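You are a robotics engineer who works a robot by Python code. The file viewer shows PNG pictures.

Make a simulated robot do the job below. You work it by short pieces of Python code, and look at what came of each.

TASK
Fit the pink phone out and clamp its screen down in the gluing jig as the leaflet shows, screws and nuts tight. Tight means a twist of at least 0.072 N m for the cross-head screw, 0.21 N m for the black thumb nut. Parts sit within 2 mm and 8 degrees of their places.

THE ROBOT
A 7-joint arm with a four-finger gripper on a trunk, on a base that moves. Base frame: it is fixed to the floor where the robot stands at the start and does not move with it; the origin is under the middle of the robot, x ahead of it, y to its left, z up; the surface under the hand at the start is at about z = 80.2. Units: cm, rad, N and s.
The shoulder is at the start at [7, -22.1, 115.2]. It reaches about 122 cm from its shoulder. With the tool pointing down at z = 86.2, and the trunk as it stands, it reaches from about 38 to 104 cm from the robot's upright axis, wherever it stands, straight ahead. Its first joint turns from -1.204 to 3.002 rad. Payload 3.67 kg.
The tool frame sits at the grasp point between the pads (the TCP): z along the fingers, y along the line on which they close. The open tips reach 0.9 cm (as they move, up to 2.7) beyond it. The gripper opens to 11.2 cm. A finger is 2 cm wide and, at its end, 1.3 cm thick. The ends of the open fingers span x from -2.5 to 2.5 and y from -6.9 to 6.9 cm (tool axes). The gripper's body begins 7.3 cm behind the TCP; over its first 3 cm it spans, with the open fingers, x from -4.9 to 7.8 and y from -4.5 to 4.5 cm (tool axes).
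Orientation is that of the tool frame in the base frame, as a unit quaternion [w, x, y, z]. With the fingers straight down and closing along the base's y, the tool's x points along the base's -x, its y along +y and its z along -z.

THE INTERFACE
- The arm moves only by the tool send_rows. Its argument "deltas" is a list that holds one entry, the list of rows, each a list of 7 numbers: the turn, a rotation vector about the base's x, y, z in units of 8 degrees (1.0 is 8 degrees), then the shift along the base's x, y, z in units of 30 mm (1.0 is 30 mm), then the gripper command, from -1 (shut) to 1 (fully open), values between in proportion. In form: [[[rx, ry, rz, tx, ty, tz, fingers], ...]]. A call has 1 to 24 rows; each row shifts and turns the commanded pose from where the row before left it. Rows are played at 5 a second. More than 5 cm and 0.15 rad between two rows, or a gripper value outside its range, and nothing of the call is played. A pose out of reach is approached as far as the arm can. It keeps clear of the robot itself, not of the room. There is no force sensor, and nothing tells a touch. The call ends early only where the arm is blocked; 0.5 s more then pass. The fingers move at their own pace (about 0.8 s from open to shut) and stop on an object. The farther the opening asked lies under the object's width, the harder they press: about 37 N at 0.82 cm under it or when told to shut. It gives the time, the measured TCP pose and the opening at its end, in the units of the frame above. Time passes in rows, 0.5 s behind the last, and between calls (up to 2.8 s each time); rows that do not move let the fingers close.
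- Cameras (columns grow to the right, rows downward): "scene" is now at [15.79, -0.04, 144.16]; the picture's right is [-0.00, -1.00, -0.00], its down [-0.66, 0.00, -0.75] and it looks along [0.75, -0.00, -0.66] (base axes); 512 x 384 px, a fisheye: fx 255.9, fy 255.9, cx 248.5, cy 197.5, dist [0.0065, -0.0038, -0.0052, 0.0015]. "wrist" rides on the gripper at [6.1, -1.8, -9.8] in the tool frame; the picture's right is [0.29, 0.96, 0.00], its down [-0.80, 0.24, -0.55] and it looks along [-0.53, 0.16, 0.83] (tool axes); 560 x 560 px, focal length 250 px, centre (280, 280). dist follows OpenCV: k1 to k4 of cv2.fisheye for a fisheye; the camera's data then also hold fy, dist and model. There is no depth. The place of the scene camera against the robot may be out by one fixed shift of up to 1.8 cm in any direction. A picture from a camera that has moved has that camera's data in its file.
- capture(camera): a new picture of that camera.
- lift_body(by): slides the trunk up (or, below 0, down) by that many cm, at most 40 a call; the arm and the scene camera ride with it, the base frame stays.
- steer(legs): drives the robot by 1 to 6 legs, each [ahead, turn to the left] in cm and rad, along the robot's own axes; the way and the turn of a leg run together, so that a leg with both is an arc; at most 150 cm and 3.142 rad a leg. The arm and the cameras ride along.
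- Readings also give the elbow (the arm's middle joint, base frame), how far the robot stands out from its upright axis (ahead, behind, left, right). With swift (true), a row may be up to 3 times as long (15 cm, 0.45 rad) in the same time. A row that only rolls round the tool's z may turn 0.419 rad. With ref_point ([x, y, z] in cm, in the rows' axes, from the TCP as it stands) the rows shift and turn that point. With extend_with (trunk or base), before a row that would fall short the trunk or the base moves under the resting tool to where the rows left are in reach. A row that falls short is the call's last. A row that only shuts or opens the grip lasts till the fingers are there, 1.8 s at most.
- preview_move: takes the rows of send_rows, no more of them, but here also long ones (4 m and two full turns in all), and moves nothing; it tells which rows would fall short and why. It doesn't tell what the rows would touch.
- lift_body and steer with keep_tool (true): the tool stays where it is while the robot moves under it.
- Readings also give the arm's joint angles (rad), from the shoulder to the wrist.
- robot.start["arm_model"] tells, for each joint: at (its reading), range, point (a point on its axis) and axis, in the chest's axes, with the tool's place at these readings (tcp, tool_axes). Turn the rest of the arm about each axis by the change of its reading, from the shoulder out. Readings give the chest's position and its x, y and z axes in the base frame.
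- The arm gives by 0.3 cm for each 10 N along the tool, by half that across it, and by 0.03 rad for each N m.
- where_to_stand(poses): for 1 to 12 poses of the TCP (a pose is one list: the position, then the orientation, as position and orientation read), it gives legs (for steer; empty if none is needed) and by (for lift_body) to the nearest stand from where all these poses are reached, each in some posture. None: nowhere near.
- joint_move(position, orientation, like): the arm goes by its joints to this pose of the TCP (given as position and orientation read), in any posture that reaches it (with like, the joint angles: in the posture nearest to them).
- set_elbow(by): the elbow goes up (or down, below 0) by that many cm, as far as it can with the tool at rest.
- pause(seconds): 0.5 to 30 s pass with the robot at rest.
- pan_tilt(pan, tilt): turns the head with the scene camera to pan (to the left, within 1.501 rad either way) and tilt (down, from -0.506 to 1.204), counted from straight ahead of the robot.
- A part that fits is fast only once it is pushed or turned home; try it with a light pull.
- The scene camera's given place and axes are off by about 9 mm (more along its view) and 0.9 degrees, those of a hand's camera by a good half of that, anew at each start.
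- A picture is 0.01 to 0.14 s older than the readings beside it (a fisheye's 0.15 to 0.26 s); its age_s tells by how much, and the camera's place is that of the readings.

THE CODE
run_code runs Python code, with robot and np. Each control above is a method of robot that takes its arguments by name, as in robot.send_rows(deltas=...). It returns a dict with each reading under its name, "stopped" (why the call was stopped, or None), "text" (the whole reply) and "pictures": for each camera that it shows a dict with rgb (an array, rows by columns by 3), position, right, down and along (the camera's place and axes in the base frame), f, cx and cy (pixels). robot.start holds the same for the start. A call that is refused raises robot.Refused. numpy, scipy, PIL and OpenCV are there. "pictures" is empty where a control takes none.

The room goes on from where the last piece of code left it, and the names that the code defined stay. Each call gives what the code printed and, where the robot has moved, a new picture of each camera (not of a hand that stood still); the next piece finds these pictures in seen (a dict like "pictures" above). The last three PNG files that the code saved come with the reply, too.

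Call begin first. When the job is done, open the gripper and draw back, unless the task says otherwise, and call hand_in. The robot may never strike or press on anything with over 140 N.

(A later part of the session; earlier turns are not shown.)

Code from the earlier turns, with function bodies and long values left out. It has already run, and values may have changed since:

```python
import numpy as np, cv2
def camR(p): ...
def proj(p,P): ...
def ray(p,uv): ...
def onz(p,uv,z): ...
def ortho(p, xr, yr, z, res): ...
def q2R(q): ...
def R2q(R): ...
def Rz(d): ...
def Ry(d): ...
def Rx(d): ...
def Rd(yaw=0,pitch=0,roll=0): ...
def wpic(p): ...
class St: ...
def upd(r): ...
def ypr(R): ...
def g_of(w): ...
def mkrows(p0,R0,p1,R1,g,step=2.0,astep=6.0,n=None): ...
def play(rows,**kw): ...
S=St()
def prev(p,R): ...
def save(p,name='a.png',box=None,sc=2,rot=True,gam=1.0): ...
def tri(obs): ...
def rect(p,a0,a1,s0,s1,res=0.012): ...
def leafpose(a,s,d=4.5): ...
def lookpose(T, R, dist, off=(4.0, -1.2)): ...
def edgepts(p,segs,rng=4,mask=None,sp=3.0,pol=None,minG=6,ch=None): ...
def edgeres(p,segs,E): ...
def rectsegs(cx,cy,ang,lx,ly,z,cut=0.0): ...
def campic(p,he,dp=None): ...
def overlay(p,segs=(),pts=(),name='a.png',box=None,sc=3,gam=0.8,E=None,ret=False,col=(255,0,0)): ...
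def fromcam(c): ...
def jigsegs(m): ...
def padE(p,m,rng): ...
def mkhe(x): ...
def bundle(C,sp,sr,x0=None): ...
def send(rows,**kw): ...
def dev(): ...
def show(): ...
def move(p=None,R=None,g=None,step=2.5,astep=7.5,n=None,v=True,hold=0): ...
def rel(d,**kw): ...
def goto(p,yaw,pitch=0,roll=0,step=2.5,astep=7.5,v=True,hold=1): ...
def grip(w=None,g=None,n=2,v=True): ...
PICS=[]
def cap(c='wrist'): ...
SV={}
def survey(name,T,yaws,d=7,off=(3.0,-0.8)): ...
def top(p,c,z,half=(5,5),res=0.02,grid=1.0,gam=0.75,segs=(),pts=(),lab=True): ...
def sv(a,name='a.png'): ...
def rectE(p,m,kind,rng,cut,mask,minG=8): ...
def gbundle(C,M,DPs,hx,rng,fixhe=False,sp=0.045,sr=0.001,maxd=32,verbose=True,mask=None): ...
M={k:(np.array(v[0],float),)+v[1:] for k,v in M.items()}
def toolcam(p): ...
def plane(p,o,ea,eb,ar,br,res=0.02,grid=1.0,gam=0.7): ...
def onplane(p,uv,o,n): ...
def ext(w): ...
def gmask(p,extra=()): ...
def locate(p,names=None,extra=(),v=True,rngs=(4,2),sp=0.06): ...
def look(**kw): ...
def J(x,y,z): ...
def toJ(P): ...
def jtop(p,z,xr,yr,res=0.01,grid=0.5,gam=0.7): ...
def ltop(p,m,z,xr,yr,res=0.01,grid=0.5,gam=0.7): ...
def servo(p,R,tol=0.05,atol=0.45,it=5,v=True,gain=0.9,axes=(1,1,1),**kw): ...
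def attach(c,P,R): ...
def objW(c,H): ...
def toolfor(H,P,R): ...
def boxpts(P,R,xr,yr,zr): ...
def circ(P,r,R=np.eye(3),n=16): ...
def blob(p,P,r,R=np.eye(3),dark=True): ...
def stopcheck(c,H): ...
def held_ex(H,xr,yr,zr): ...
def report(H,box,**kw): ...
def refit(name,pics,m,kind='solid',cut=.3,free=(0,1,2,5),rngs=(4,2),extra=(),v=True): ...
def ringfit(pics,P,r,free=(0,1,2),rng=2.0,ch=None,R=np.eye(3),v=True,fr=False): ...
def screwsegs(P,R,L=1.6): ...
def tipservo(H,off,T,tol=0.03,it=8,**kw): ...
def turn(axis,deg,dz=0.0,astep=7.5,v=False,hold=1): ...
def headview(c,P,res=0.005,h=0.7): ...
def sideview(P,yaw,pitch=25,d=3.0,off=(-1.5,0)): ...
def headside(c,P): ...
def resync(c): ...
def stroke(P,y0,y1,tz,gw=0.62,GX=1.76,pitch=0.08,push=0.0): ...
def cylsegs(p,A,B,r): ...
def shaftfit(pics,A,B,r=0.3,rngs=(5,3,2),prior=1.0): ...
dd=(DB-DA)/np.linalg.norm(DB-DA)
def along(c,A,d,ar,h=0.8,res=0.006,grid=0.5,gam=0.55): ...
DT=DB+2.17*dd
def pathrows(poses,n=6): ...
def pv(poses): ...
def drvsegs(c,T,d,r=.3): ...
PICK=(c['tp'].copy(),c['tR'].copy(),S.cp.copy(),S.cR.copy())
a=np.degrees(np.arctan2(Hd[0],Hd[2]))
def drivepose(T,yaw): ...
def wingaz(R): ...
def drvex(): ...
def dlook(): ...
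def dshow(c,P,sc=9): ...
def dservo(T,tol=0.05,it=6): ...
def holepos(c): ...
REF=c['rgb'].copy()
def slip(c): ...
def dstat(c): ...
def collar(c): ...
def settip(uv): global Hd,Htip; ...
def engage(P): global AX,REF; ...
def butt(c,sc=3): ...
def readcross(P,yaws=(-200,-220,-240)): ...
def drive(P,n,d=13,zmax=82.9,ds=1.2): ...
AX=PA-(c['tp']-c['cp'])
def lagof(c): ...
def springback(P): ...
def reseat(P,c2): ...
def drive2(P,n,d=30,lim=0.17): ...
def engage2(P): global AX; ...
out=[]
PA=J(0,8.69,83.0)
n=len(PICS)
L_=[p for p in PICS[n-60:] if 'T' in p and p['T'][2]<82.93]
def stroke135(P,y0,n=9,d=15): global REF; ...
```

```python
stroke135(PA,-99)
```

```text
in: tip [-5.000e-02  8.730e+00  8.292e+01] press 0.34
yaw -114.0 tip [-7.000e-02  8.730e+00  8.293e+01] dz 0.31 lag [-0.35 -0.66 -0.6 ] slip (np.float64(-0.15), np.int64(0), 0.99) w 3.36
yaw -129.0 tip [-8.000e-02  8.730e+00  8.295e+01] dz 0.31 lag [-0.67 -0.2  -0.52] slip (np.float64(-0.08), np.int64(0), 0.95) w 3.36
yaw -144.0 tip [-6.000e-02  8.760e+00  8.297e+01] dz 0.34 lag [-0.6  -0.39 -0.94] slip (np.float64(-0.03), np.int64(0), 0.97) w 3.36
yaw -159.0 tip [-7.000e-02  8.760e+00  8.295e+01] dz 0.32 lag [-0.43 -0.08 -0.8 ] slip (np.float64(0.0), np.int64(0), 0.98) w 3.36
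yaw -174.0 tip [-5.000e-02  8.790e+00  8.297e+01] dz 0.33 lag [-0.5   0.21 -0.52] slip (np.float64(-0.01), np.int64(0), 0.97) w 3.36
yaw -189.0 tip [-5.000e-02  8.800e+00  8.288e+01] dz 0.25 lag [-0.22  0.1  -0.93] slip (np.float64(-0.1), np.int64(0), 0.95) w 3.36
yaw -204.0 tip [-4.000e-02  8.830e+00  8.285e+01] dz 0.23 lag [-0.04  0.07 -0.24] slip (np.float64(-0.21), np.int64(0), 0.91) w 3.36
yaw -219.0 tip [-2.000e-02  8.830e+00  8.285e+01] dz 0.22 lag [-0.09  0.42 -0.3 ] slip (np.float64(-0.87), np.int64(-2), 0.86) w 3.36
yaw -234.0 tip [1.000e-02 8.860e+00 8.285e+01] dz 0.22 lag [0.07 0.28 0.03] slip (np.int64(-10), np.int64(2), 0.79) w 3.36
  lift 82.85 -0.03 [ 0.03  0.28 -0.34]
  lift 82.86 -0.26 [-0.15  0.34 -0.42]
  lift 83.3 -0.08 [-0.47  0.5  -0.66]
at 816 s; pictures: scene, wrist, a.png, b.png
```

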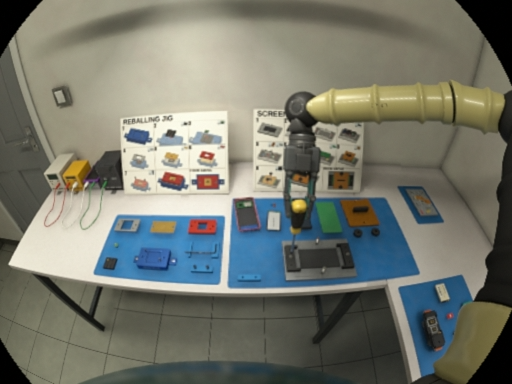

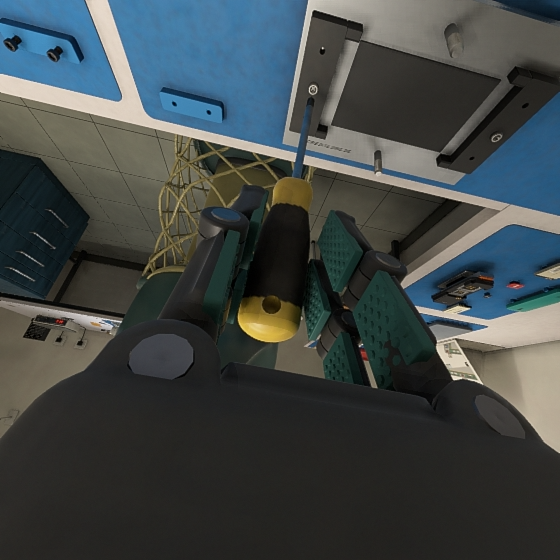

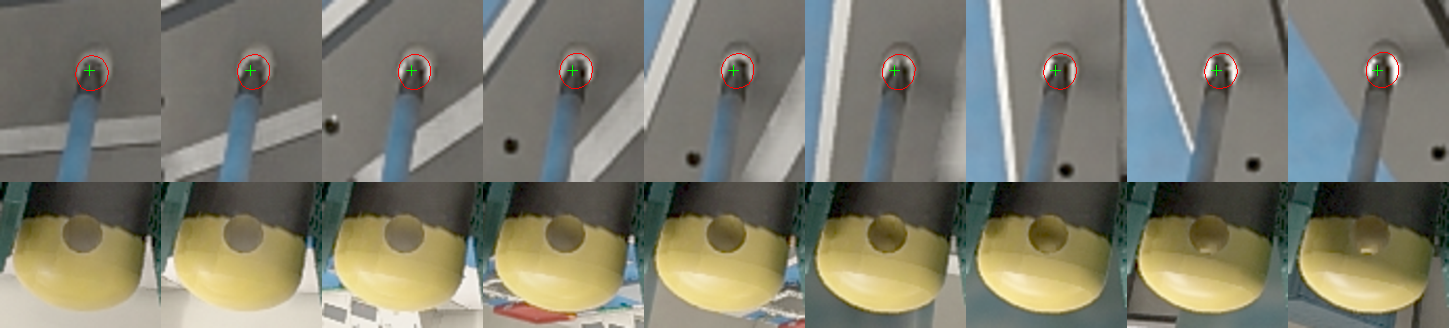

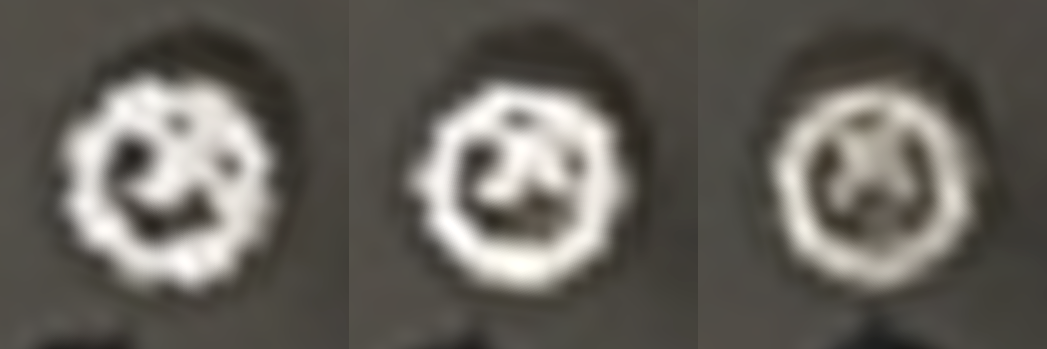

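```python
rel([0,0,5.5],v=False)
goto([33.85,-95.29,107.5],-180,a,astep=6,hold=0)
goto([30,-100,107],-235,-20,astep=6,hold=0)
goto([27.41,-102.36,94],-255.2,-55,astep=6,hold=0)
goto([27.41,-102.36,86],-255.2,-55,step=1.5,hold=2)
c=dlook(); print(c['tp'],PICK[0],c['T'],DT)
e=PICK[0]+[0,0,0.5]-c['tp']; rel(e,step=0.5,hold=1); c=dlook(); print(c['tp']-PICK[0],c['T']-DT)
overlay(c,drvsegs(c,DT,dd),[DT],box=(140,60,460,380),sc=3)
```

```text
t 818.7 cmd [ 33.85 -95.29 107.5 ] [180.   31.8   0. ] dev [-0.15 -0.19  0.17] [-0.7  -0.2  -0.92] w 3.36 q [2.28 0.95 0.89 1.92 2.31 1.77 0.82]
t 822.7 cmd [  30. -100.  107.] [125. -20.  -0.] dev [-0.22  0.   -0.01] [-0.04 -0.26 -0.99] w 3.36 q [2.58 1.16 0.76 2.38 1.6  1.58 2.04]
t 825.1 cmd [  27.41 -102.36   94.  ] [104.8 -55.   -0. ] dev [-0.1   0.02 -0.16] [ 0.46 -0.57 -0.65] w 3.36 q [2.26 0.78 0.53 2.47 1.2  1.81 2.87]
t 826.8 cmd [  27.41 -102.36   86.  ] [104.8 -55.   -0. ] dev [-0.11  0.1   0.  ] [ 0.51 -0.55 -0.64] w 3.36 q [2.09 0.73 0.5  2.42 1.09 1.77 2.98]
[  27.26929978 -102.25978651   85.94582708] [  27.22929695 -102.36468891   84.01992955] [  31.35503003 -118.87453998   82.85149952] [  31.42654626 -118.99073261   80.78407606]
t 827.7 cmd [  27.37 -102.46   84.57] [104.8 -55.   -0. ] dev [-0.14  0.03 -0.14] [ 0.31 -0.47 -0.6 ] w 3.36 q [2.06 0.72 0.49 2.41 1.07 1.76 3.  ]
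[-0.02861988 -0.06968676  0.39180775] [-0.14834677 -0.06421577  0.55382624]
at 828 s; pictures: scene, wrist, a.png
```

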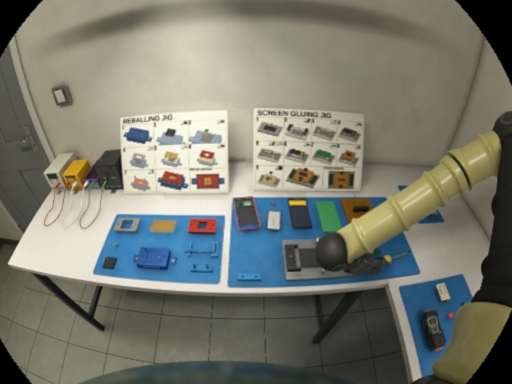

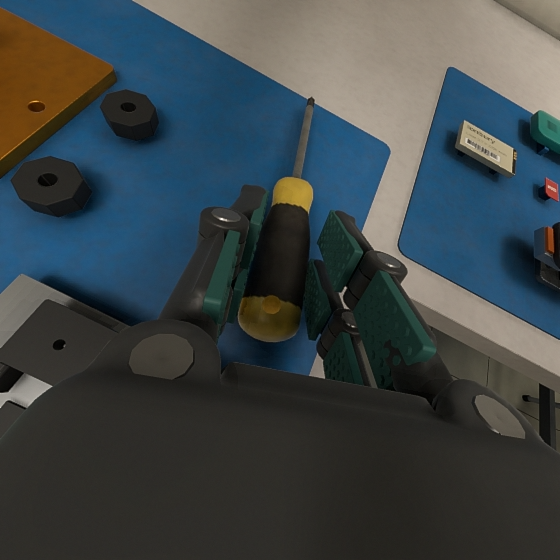

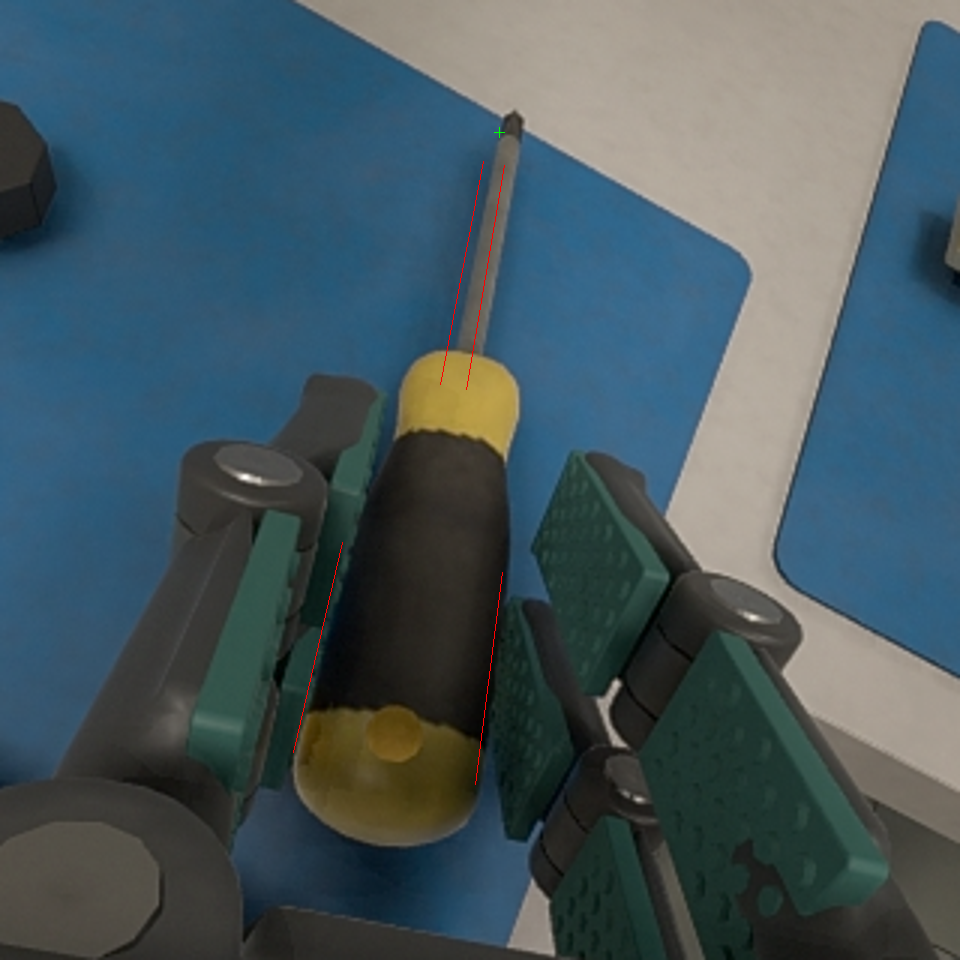

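```python
rel([0,0.03,-0.42],n=3,hold=1); c=dlook(); print(c['tp']-PICK[0])
grip(3.3,n=2,v=False); grip(3.8,n=4,v=False); grip(5.0,n=4)
c=look(); a1=overlay(c,drvsegs(c,DT,dd),[DT],box=(180,60,420,380),sc=2.5,ret=True)
rel([0,0,6],step=1.2,hold=2); c=look(); a2=overlay(c,drvsegs(c,DT,dd),[DT],box=(180,60,420,380),sc=2.5,ret=True)
sv(np.hstack([a1,a2]))
```

```text
t 828.7 cmd [  27.37 -102.43   84.15] [104.8 -55.   -0. ] dev [-0.22  0.01 -0.04] [ 0.33 -0.52 -0.7 ] w 3.36 q [2.05 0.72 0.49 2.4  1.07 1.76 3.01]
[-0.05234492  0.00320313  0.02124531]
t 831.6 cmd [  27.37 -102.43   84.15] [104.8 -55.   -0. ] dev [-0.09  0.11  0.02] [ 0.05 -0.52 -0.5 ] w 4.97 q [2.05 0.71 0.49 2.4  1.07 1.76 3.01]
loc 409 tp [  27.235 -102.302   84.061] -cmd [-0.135  0.133 -0.093] [ 0.02 -0.57 -0.51] -read [-0.01  0.02 -0.07] n 154 med 0.18 sd [0.016 0.008 0.01 ]
t 833.2 cmd [  27.37 -102.43   90.15] [104.8 -55.   -0. ] dev [-0.01  0.11 -0.08] [ 0.05 -0.52 -0.5 ] w 4.97 q [2.18 0.75 0.51 2.45 1.14 1.79 2.93]
loc 410 tp [  27.361 -102.298   89.989] -cmd [-0.009  0.137 -0.165] [ 0.02 -0.51 -0.49] -read [ 0.04  0.03 -0.04] n 174 med 0.13 sd [0.009 0.016 0.013]
at 833 s; pictures: scene, wrist, a.png
```

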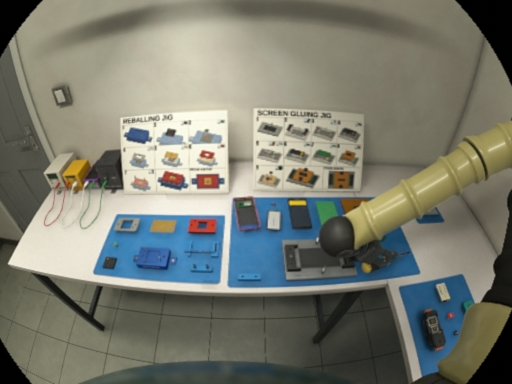

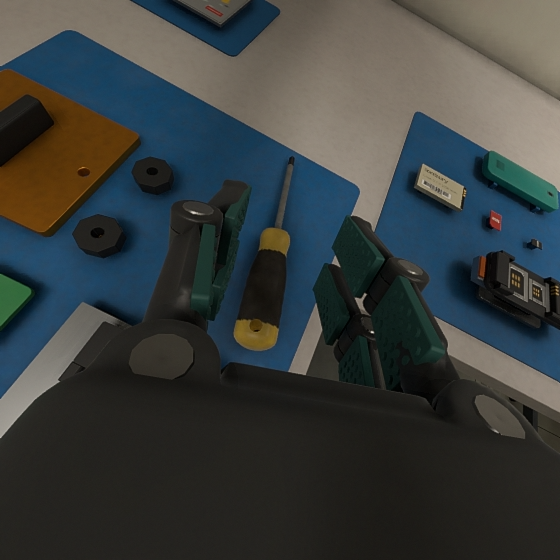

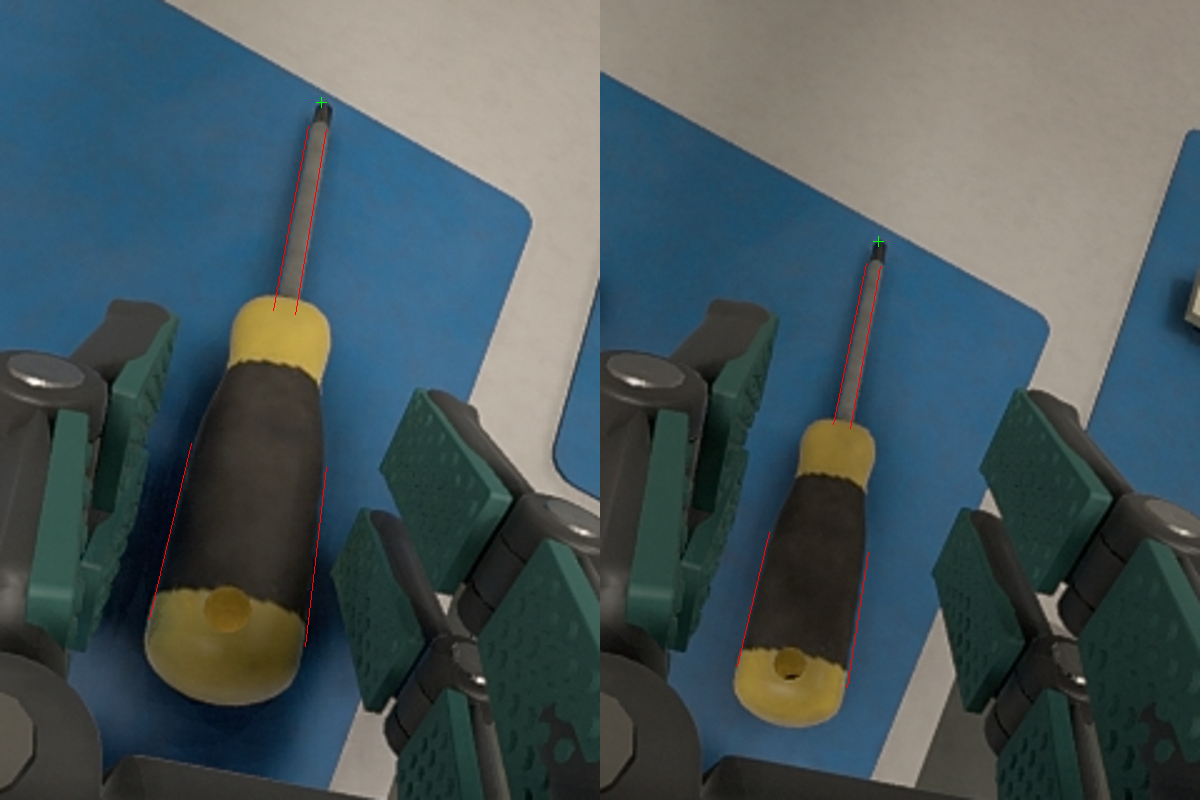

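```python
goto([30,-98,95],-200,0,astep=7,hold=0,v=False); grip(11.2,v=False)
goto([31,-92,93],-90,0,hold=0,v=False)
S.cR=Rz(-0.75)@S.cR; S.cp=S.cp+[-0.13,0.05,-0.05]
cR_=sideview(J(0,-8.68,83),-90,25,2.5); rel([0,0,2.5],v=False)
cL_=sideview(J(0,8.69,83),-90,25,2.5); rel([0,0,2.5],v=False)
sv(np.hstack([headside(PICS[166],J(0,-8.68,83)),headside(cR_,J(0,-8.68,83)),headside(PICS[209],J(0,8.69,83)),headside(cL_,J(0,8.69,83))])[50:480],'a.png')
PV=[]
for P,yaw,pi,d in [((46,-66,81),0,35,3),((45,-74.5,81),0,35,3),((45,-83.4,81),0,35,3),((43,-93,81),0,35,3)]:
    PV.append(sideview(P,yaw,pi,d,(0,0)))
save(np.vstack([np.hstack([c['rgb'][110:330,150:450] for c in PV[i:i+2]]) for i in (0,2)]),'b.png',sc=2.8,gam=.65)
```

```text
loc 411 tp [ 31.51  -91.731  87.353] -cmd [-0.131 -0.07   0.002] [ 0.19 -0.4  -0.03] -read [-0.04 -0.01  0.01] n 373 med 0.2 sd [0.004 0.009 0.006]
loc 412 tp [ 31.746 -74.296  87.393] -cmd [-0.085 -0.005  0.043] [ 0.24 -0.38 -0.08] -read [-0.04  0.04  0.05] n 272 med 0.24 sd [0.006 0.014 0.006]
loc 413 tp [ 42.519 -65.942  85.894] -cmd [-0.04   0.058 -0.021] [ 0.17  0.15 -0.01] -read [-0.02 -0.03 -0.08] n 138 med 0.26 sd [0.01  0.006 0.01 ]
loc 414 tp [ 41.562 -74.414  85.849] -cmd [ 0.003  0.086 -0.066] [ 0.07  0.05 -0.04] -read [ 0.02 -0.01 -0.03] n 260 med 0.15 sd [0.011 0.008 0.012]
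loc 415 tp [ 41.565 -83.347  85.938] -cmd [0.006 0.053 0.023] [0.1  0.07 0.02] -read [-0.02 -0.   -0.  ] n 496 med 0.3 sd [0.003 0.005 0.005]
loc 416 tp [ 39.629 -92.885  85.934] -cmd [0.07  0.115 0.019] [0.16 0.13 0.03] -read [ 0.04  0.17 -0.03] n 428 med 0.24 sd [0.006 0.003 0.008]
at 859 s; pictures: scene, wrist, a.png, b.png
```

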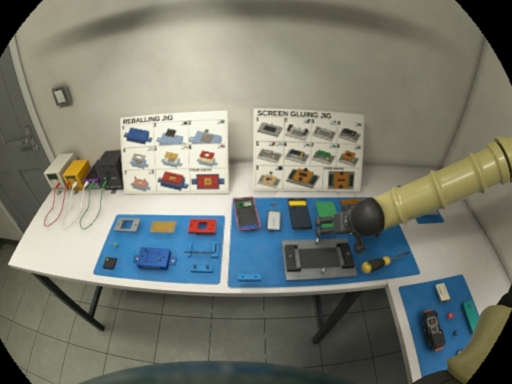

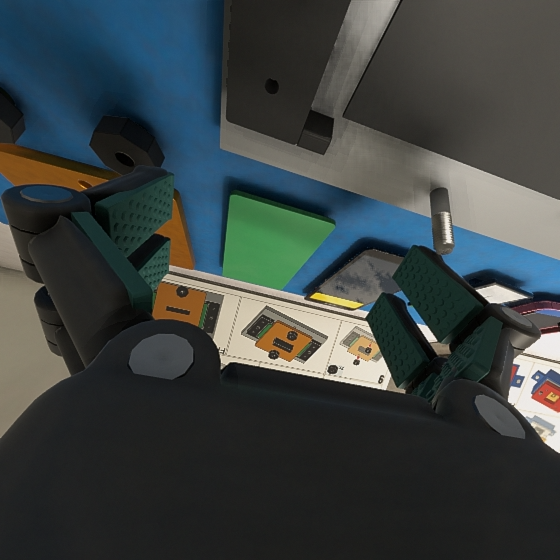

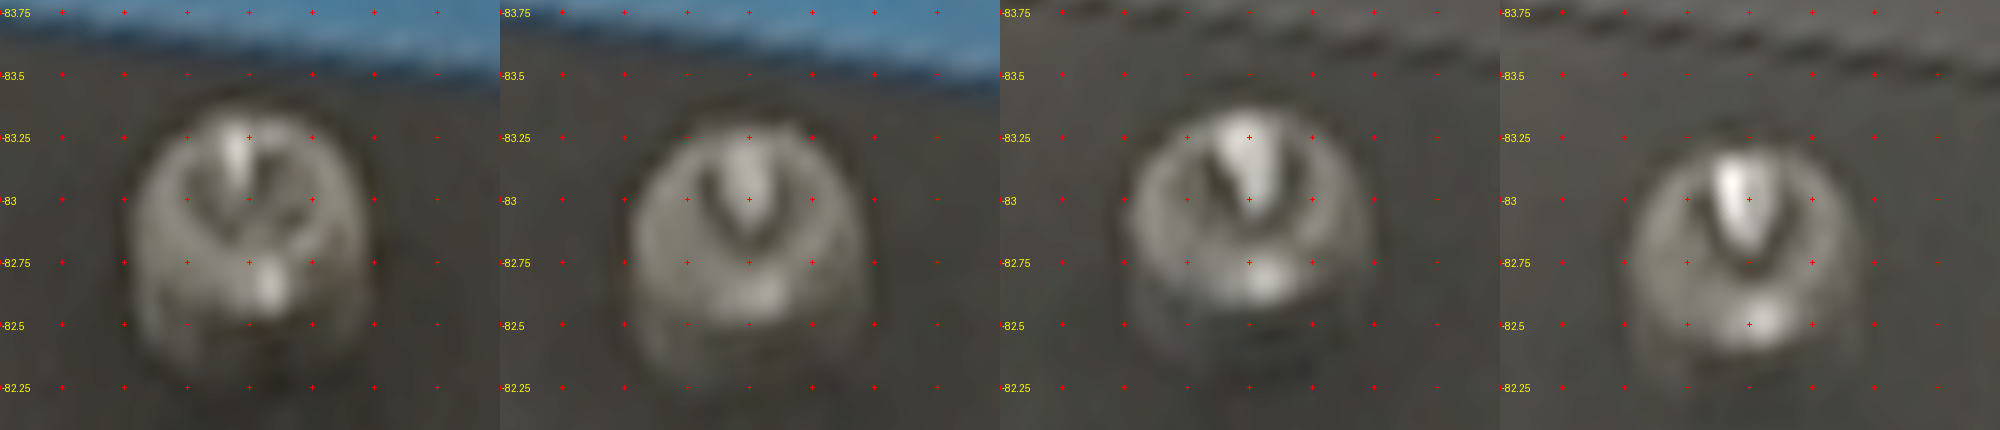

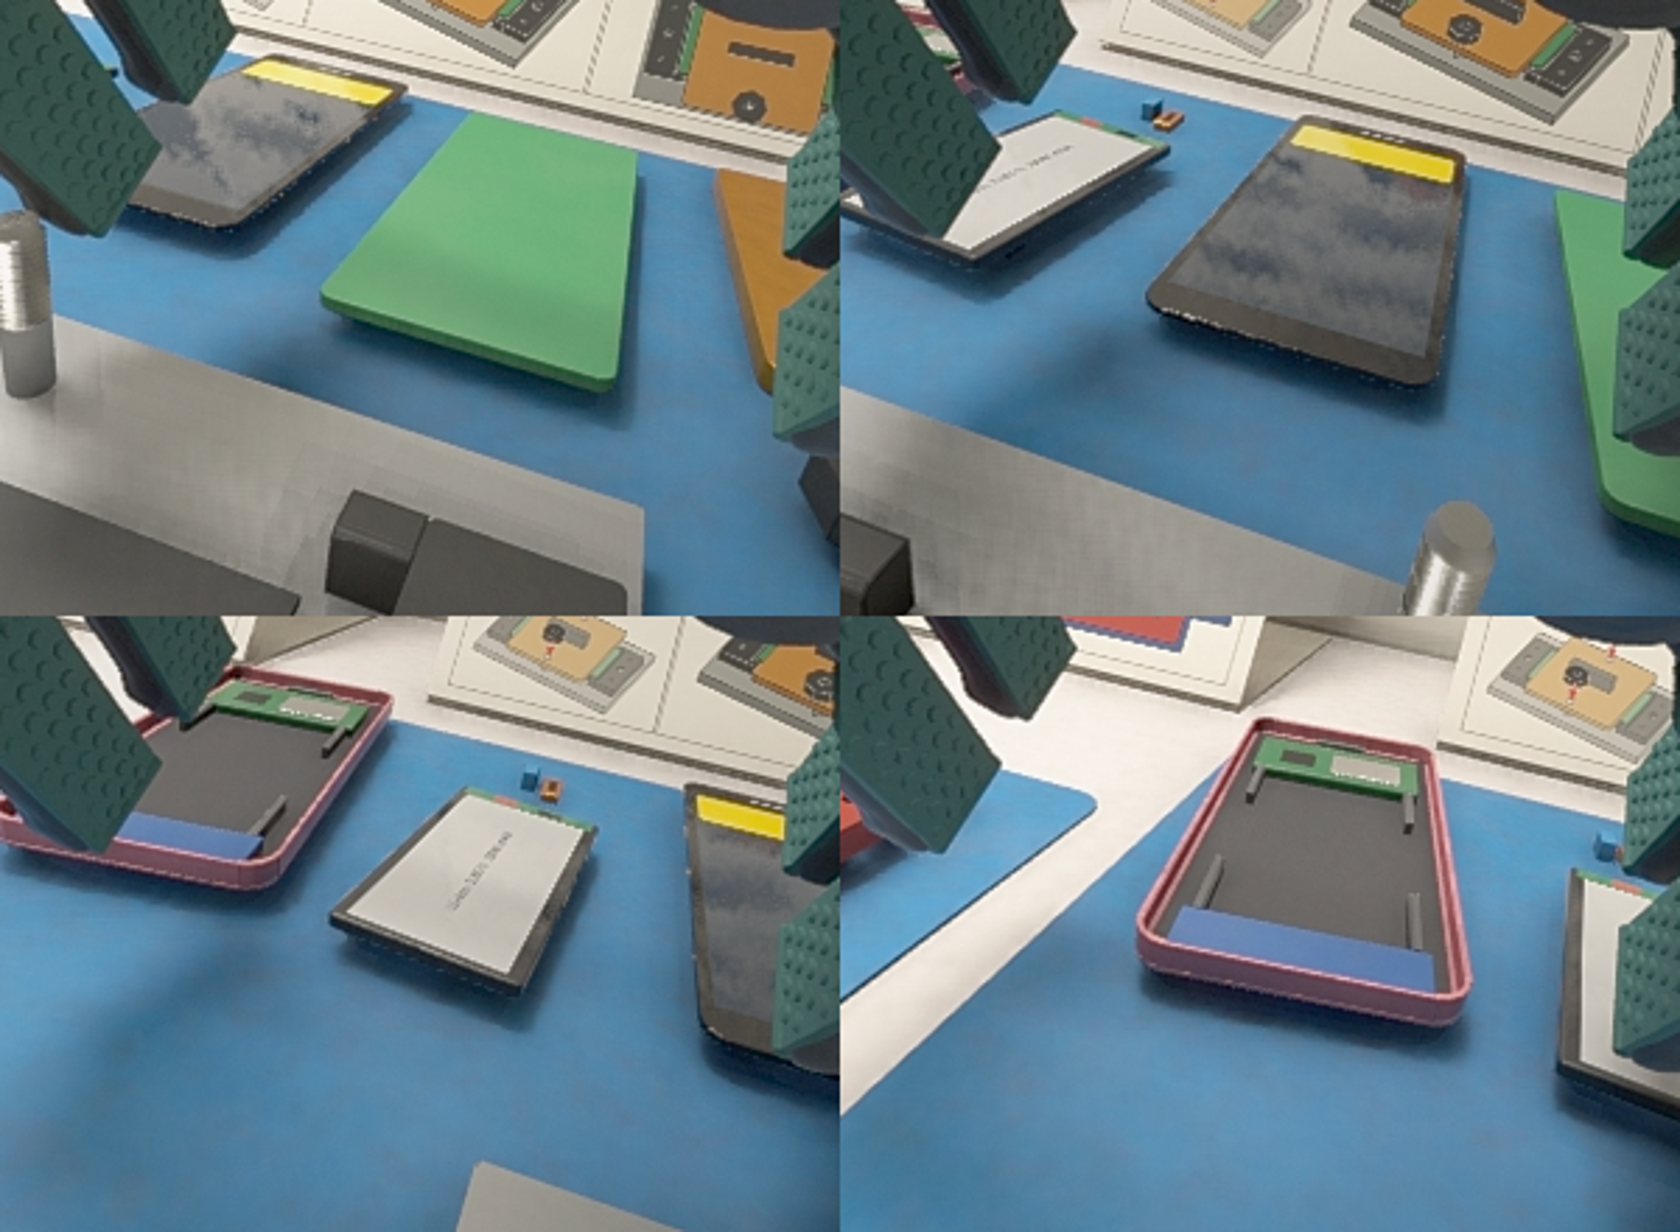

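```python
rel([0,0,6],v=False)
V=[]
for T,yaw,d in [(J(3,0,82),0,13),(J(3,5,82),-90,11),(J(3,-5,82),-180,12),(J(3,3,82),-180,12),(J(3,-3,82),-265,11)]:
    goto(lookpose(T,Rd(yaw),d,(3,-.8)),yaw,hold=2,v=False); V.append(look(names=['mat','shield','phone','blab','yellow','screen','green','plate','holder']))
old={k:M[k][0].copy() for k in M}
for k in ('jig','jigpad','stopA','stopB'): refit(k,V,M[k][0])
```

```text
loc 417 tp [ 37.76  -85.859  94.903] -cmd [ 0.024  0.039 -0.097] [ 0.23  0.   -0.42] -read [-0.07  0.03  0.06] n 163 med 0.21 sd [0.012 0.013 0.012]
loc 418 tp [ 35.509 -84.662  93.024] -cmd [-0.081  0.036  0.024] [ 0.26 -0.4  -0.27] -read [-0.04  0.02 -0.03] n 260 med 0.1 sd [0.009 0.009 0.006]
loc 419 tp [ 31.563 -92.42   94.029] -cmd [-0.118  0.078  0.029] [-0.39 -0.01 -0.34] -read [ 0.    0.06 -0.02] n 116 med 0.09 sd [0.014 0.01  0.017]
loc 420 tp [ 31.594 -84.428  94.081] -cmd [-0.175  0.07   0.081] [-0.35 -0.08 -0.29] -read [ 0.05  0.02 -0.05] n 108 med 0.07 sd [0.016 0.017 0.022]
loc 421 tp [ 33.412 -86.883  93.016] -cmd [-0.233 -0.104  0.016] [ 0.12 -0.09 -0.22] -read [ 0.01 -0.1   0.04] n 226 med 0.07 sd [0.011 0.007 0.008]
jig jig xy z [0.0000e+00 8.0000e-03 8.1422e+01] ang -0.01 size [13.591 20.987] sd [0.002 0.002 0.013 0.005] n 1070 med 0.2
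jigpad jig xy z [-1.1000e-02  5.0000e-03  8.1534e+01] ang -0.06 size [ 6.777 11.97 ] sd [0.003 0.003 0.039 0.008] n 514 med 0.21
stopA jig xy z [-5.2000e-02  8.7030e+00  8.2564e+01] ang -0.1 size [8.59  2.716] sd [0.005 0.003 0.067 0.01 ] n 267 med 0.27
stopB jig xy z [ 3.2000e-02 -8.6720e+00  8.2513e+01] ang -0.37 size [8.59  2.716] sd [0.008 0.006 0.081 0.019] n 171 med 0.21
at 873 s; pictures: scene, wrist
```

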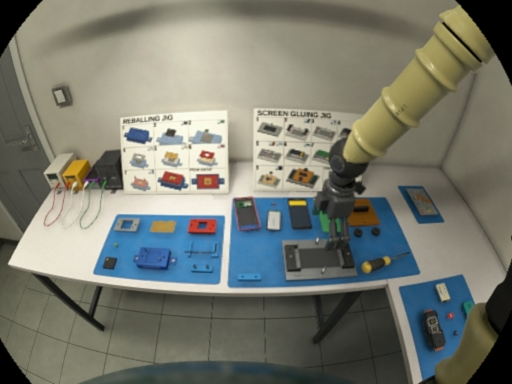

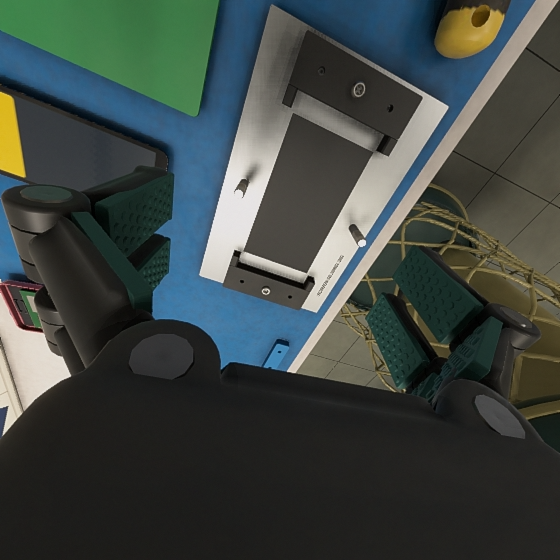

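```python
for k in ('jig','jigpad'): M[k]=(old[k],)+M[k][1:]
HV=[]
for P,yaw in [(J(0,-8.68,83),-180),(J(0,8.69,83),-180),(J(0,8.69,83),0),(J(0,-8.68,83),0)]:
    pi=25 if yaw else 15
    c=sideview(P,yaw,pi,3.0,(-2.5,0) if not yaw else (-1.5,0)); HV.append(headside(c,P)[50:480]); rel([0,0,3],v=False)
    if yaw==-180 and P[1]>-80: goto(S.cp+[-3,0,2],-90,0,v=False,hold=0)
sv(np.hstack(HV))
```

```text
loc 422 tp [ 35.327 -95.435  87.905] -cmd [-0.21  -0.091  0.101] [-0.04 -0.01  0.13] -read [ 0.1   0.01 -0.01] n 260 med 0.27 sd [0.003 0.006 0.007]
loc 423 tp [ 35.604 -78.002  87.931] -cmd [-0.121 -0.026  0.127] [-0.09 -0.05  0.09] -read [-0.02  0.03  0.  ] n 223 med 0.28 sd [0.004 0.008 0.009]
loc 424 tp [ 27.864 -77.915  88.232] -cmd [0.001 0.06  0.084] [ 0.08 -0.07 -0.27] -read [ 0.01 -0.04  0.05] n 195 med 0.15 sd [0.009 0.006 0.007]
loc 425 tp [ 27.545 -95.319  88.294] -cmd [-0.129  0.025  0.145] [ 0.13 -0.06 -0.22] -read [ 0.03 -0.02 -0.01] n 118 med 0.12 sd [0.017 0.009 0.014]
at 894 s; pictures: scene, wrist, a.png
```

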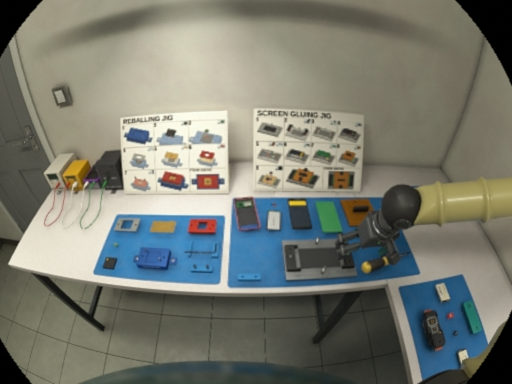

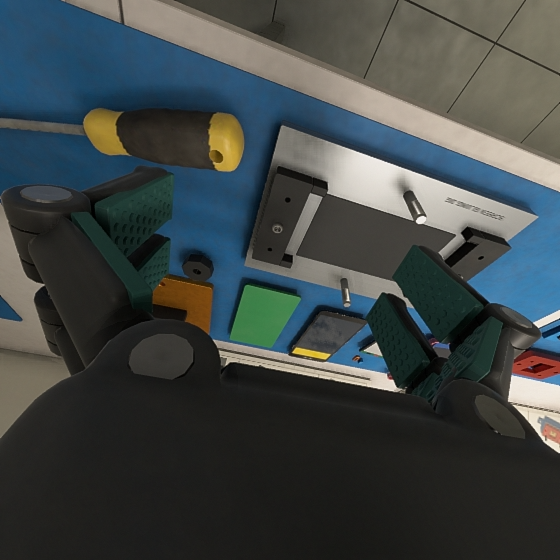

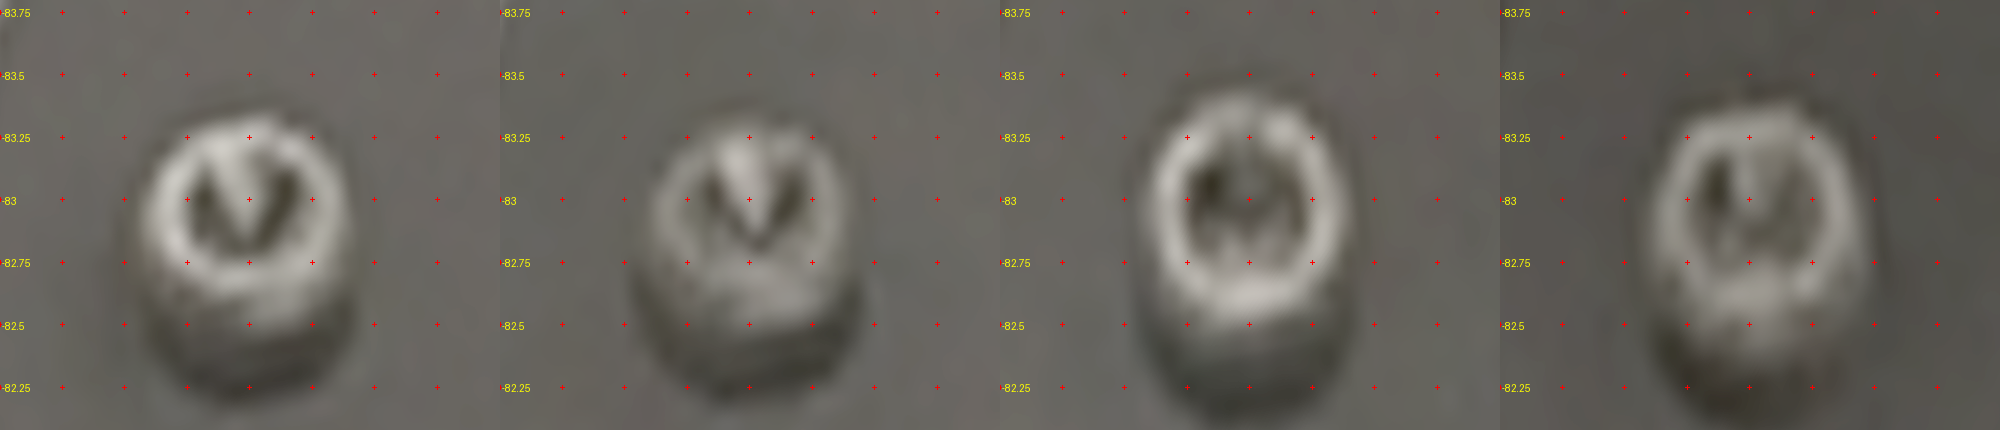

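```python
mp=M['phone'][0].copy()
def PH(x,y,z,m=None):
    m=mp if m is None else m
    return np.array([m[0],m[1],0])+Rz(m[2])@np.array([x,y,z],float)
goto([40,-80,92],8,0,v=False,hold=0); goto([48,-66,90],8,0,v=False,hold=0)
CV=[]
for T,yaw,z,off in [(PH(-4,0,81.2),8,83.6,(2.5,0)),(PH(0,0,81.2),8,83.6,(0,0)),(PH(5.5,0,81.2),8,83.6,(4.5,0)),(PH(5.5,0,81.2),-82,83.6,(2.0,0)),(PH(-2,0,81.2),-82,83.6,(0,0)),(PH(5.8,0,81.2),-172,83.6,(1,0))]:
    pp=T-Rd(yaw)@np.array([off[0],off[1],0]); pp[2]=z
    if abs(yaw-S.yaw)>1: goto([pp[0],pp[1],87],yaw,v=False,hold=0)
    goto(pp,yaw,v=False,hold=2); CV.append(look())
rel([0,0,4],v=False)
save(np.vstack([np.hstack([c['rgb'][30:350,140:440] for c in CV[i:i+3]]) for i in (0,3)]),sc=2,gam=.65,rot=False)
```

```text
loc 426 tp [ 48.772 -65.703  83.715] -cmd [-0.112 -0.038  0.115] [ 0.36  0.06 -0.05] -read [-0.05 -0.06  0.02] n 322 med 0.14 sd [0.004 0.003 0.003]
loc 427 tp [ 50.288 -65.525  83.73 ] -cmd [-0.081 -0.068  0.13 ] [ 0.35  0.01 -0.09] -read [ 0.04  0.07 -0.  ] n 370 med 0.15 sd [0.003 0.003 0.003]
loc 428 tp [ 60.335 -64.077  83.778] -cmd [ 0.063 -0.011  0.178] [ 0.36  0.11 -0.02] -read [-0.02 -0.03 -0.01] n 199 med 0.16 sd [0.003 0.004 0.007]
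loc 429 tp [ 55.877 -66.878  83.415] -cmd [-0.217 -0.205 -0.185] [-0.07 -0.19 -0.05] -read [-0.01 -0.05 -0.1 ] n 276 med 0.12 sd [0.004 0.003 0.008]
loc 430 tp [ 48.241 -65.739  83.569] -cmd [-0.147 -0.004 -0.031] [-0.15 -0.14 -0.11] -read [-0.05  0.06 -0.02] n 85 med 0.19 sd [0.005 0.011 0.012]
loc 431 tp [ 54.938 -64.877  83.412] -cmd [-0.185 -0.087 -0.188] [0.06 0.08 0.12] -read [ 0.03 -0.05 -0.02] n 135 med 0.15 sd [0.008 0.004 0.009]
at 912 s; pictures: scene, wrist, a.png
```

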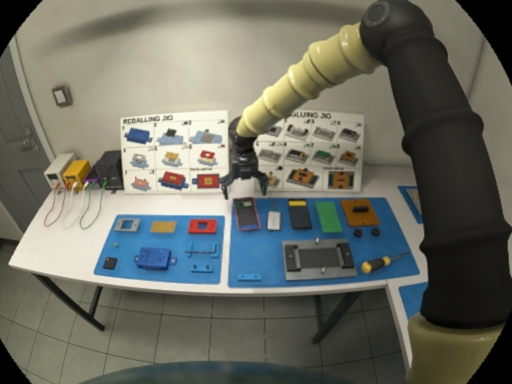

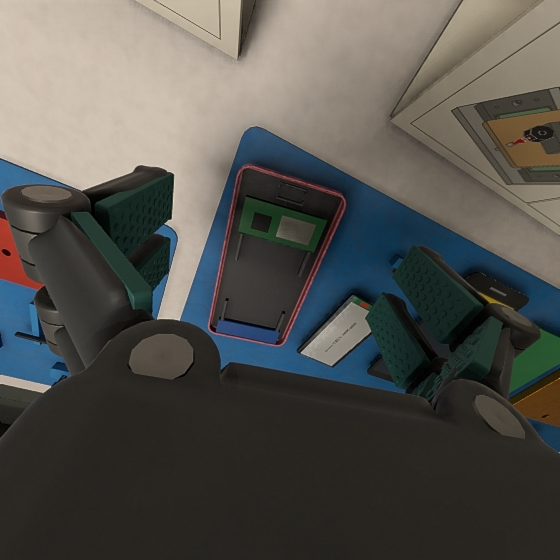

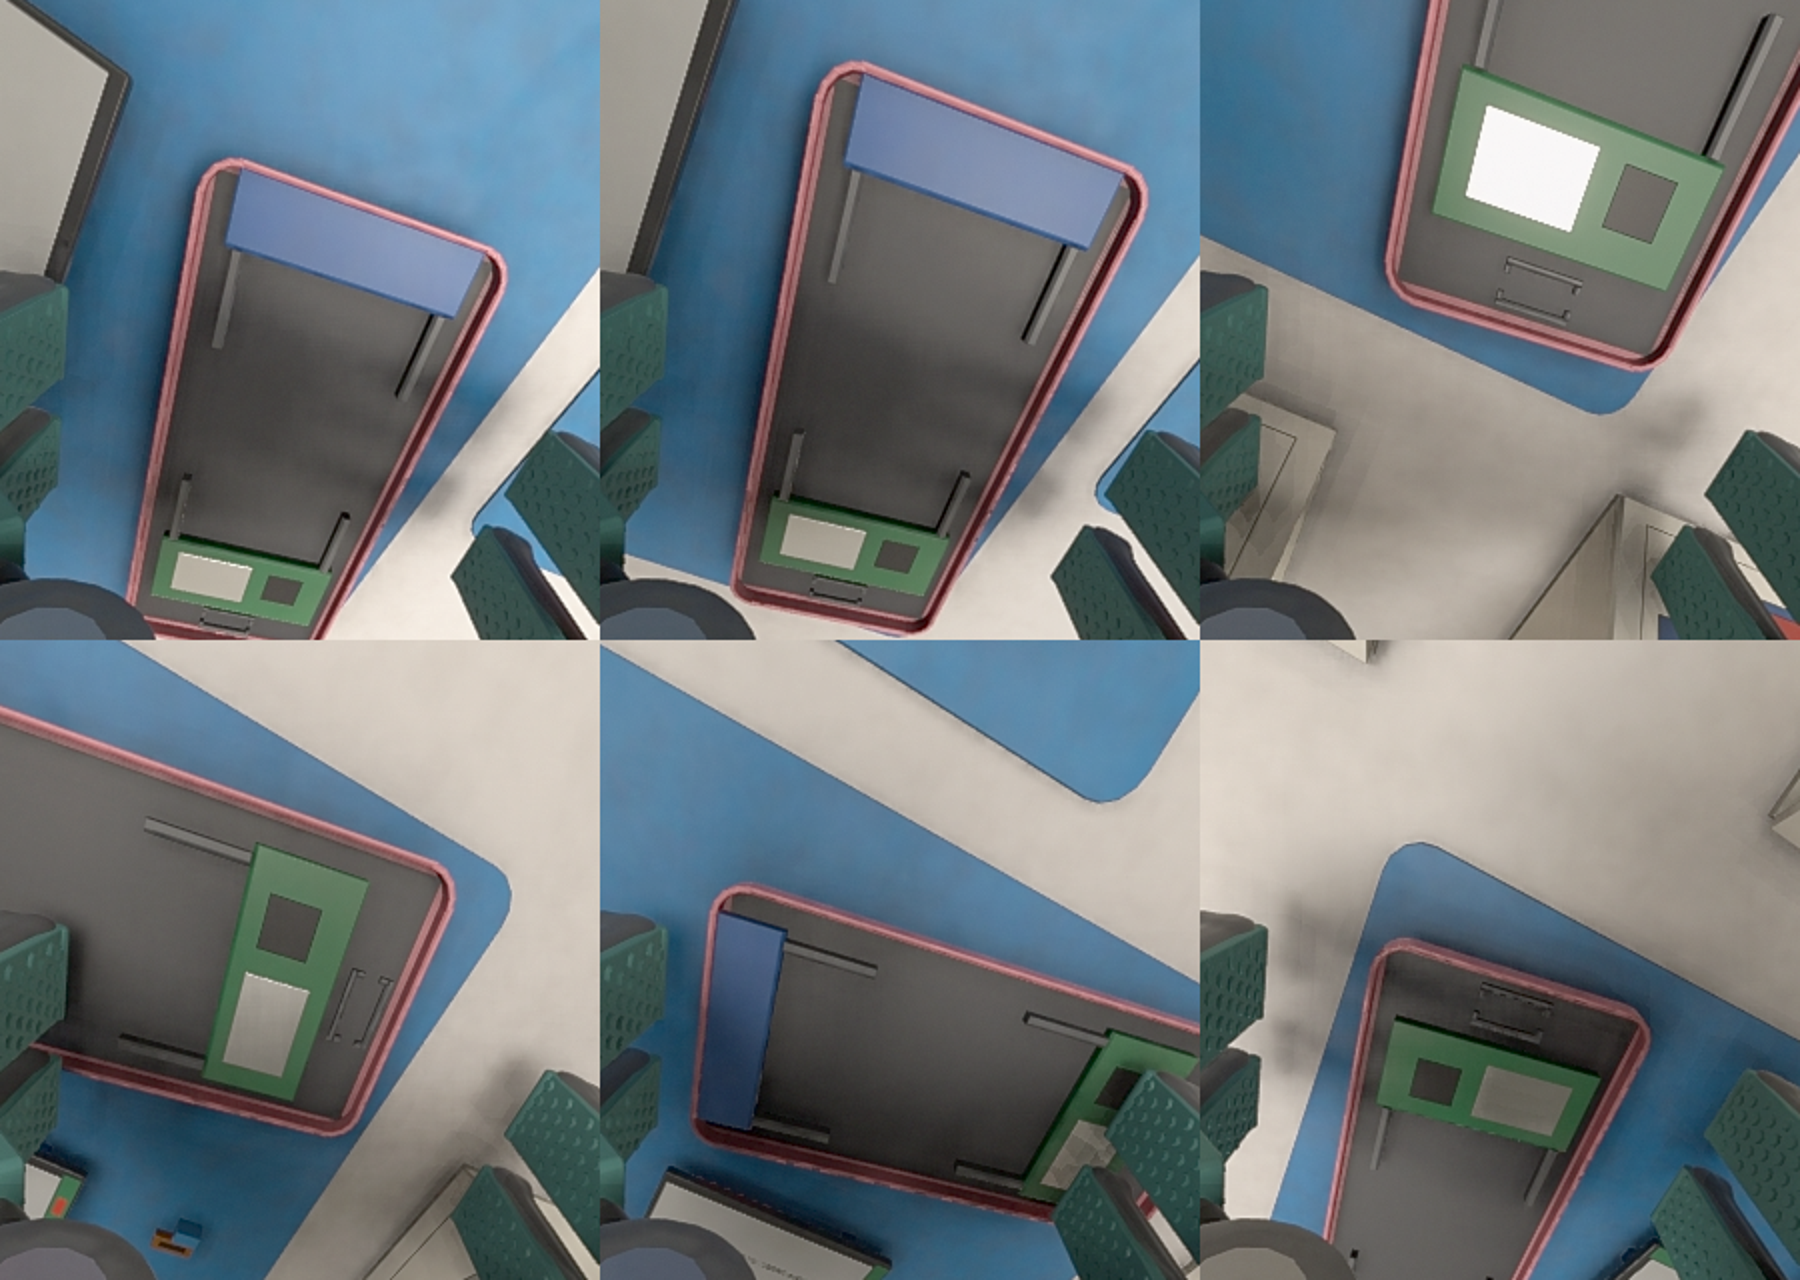

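```python
pp_=CV+SV['phone']+[SV['batt'][0],SV['batt'][2],PV[0]]
def pfit(name,x,y,lx,ly,z,cut=.3,kind='solid',pics=pp_,rngs=(4,2.5,1.5)):
    P=PH(x,y,0); m=refit(name,pics,[P[0],P[1],mp[2],lx,ly,z],kind,cut,free=(0,1,3,4,5),rngs=rngs,v=False)
    l=Rz(-mp[2])@(np.array([m[0],m[1],0])-[mp[0],mp[1],0]); print(name,'centre',l[:2].round(3),'size',m[3:5].round(3),'x',round(l[0]-m[3]/2,3),round(l[0]+m[3]/2,3),'z',m[5].round(3))
pfit('board',4.15,0,2.4,5.6,81.5)
pfit('blue',-6.35,0,1.5,5.6,81.5)
pfit('phone2',0,0,14.49,6.89,81.62,cut=1.2)
sv(np.vstack([np.hstack([ltop(c,mp,z,(5,8),(-1.7,1.7),0.0055,0.5,0.6) for c in (CV[2],CV[3],CV[5])]) for z in (81.0,81.2)]),'a.png')
sv(np.vstack([ltop(c,mp,81.3,(-7.8,7.8),(-4,4),0.01,0.5,0.6) for c in (CV[1],CV[4])]),'b.png')
```

```text
board centre [ 4.21  -0.016] size [2.418 5.525] x 3.001 5.419 z 81.614
blue centre [-6.395 -0.016] size [1.452 5.529] x -7.121 -5.669 z 81.603
phone2 centre [-0.001 -0.002] size [14.489  6.885] x -7.245 7.244 z 81.624
at 912 s; pictures: a.png, b.png
```

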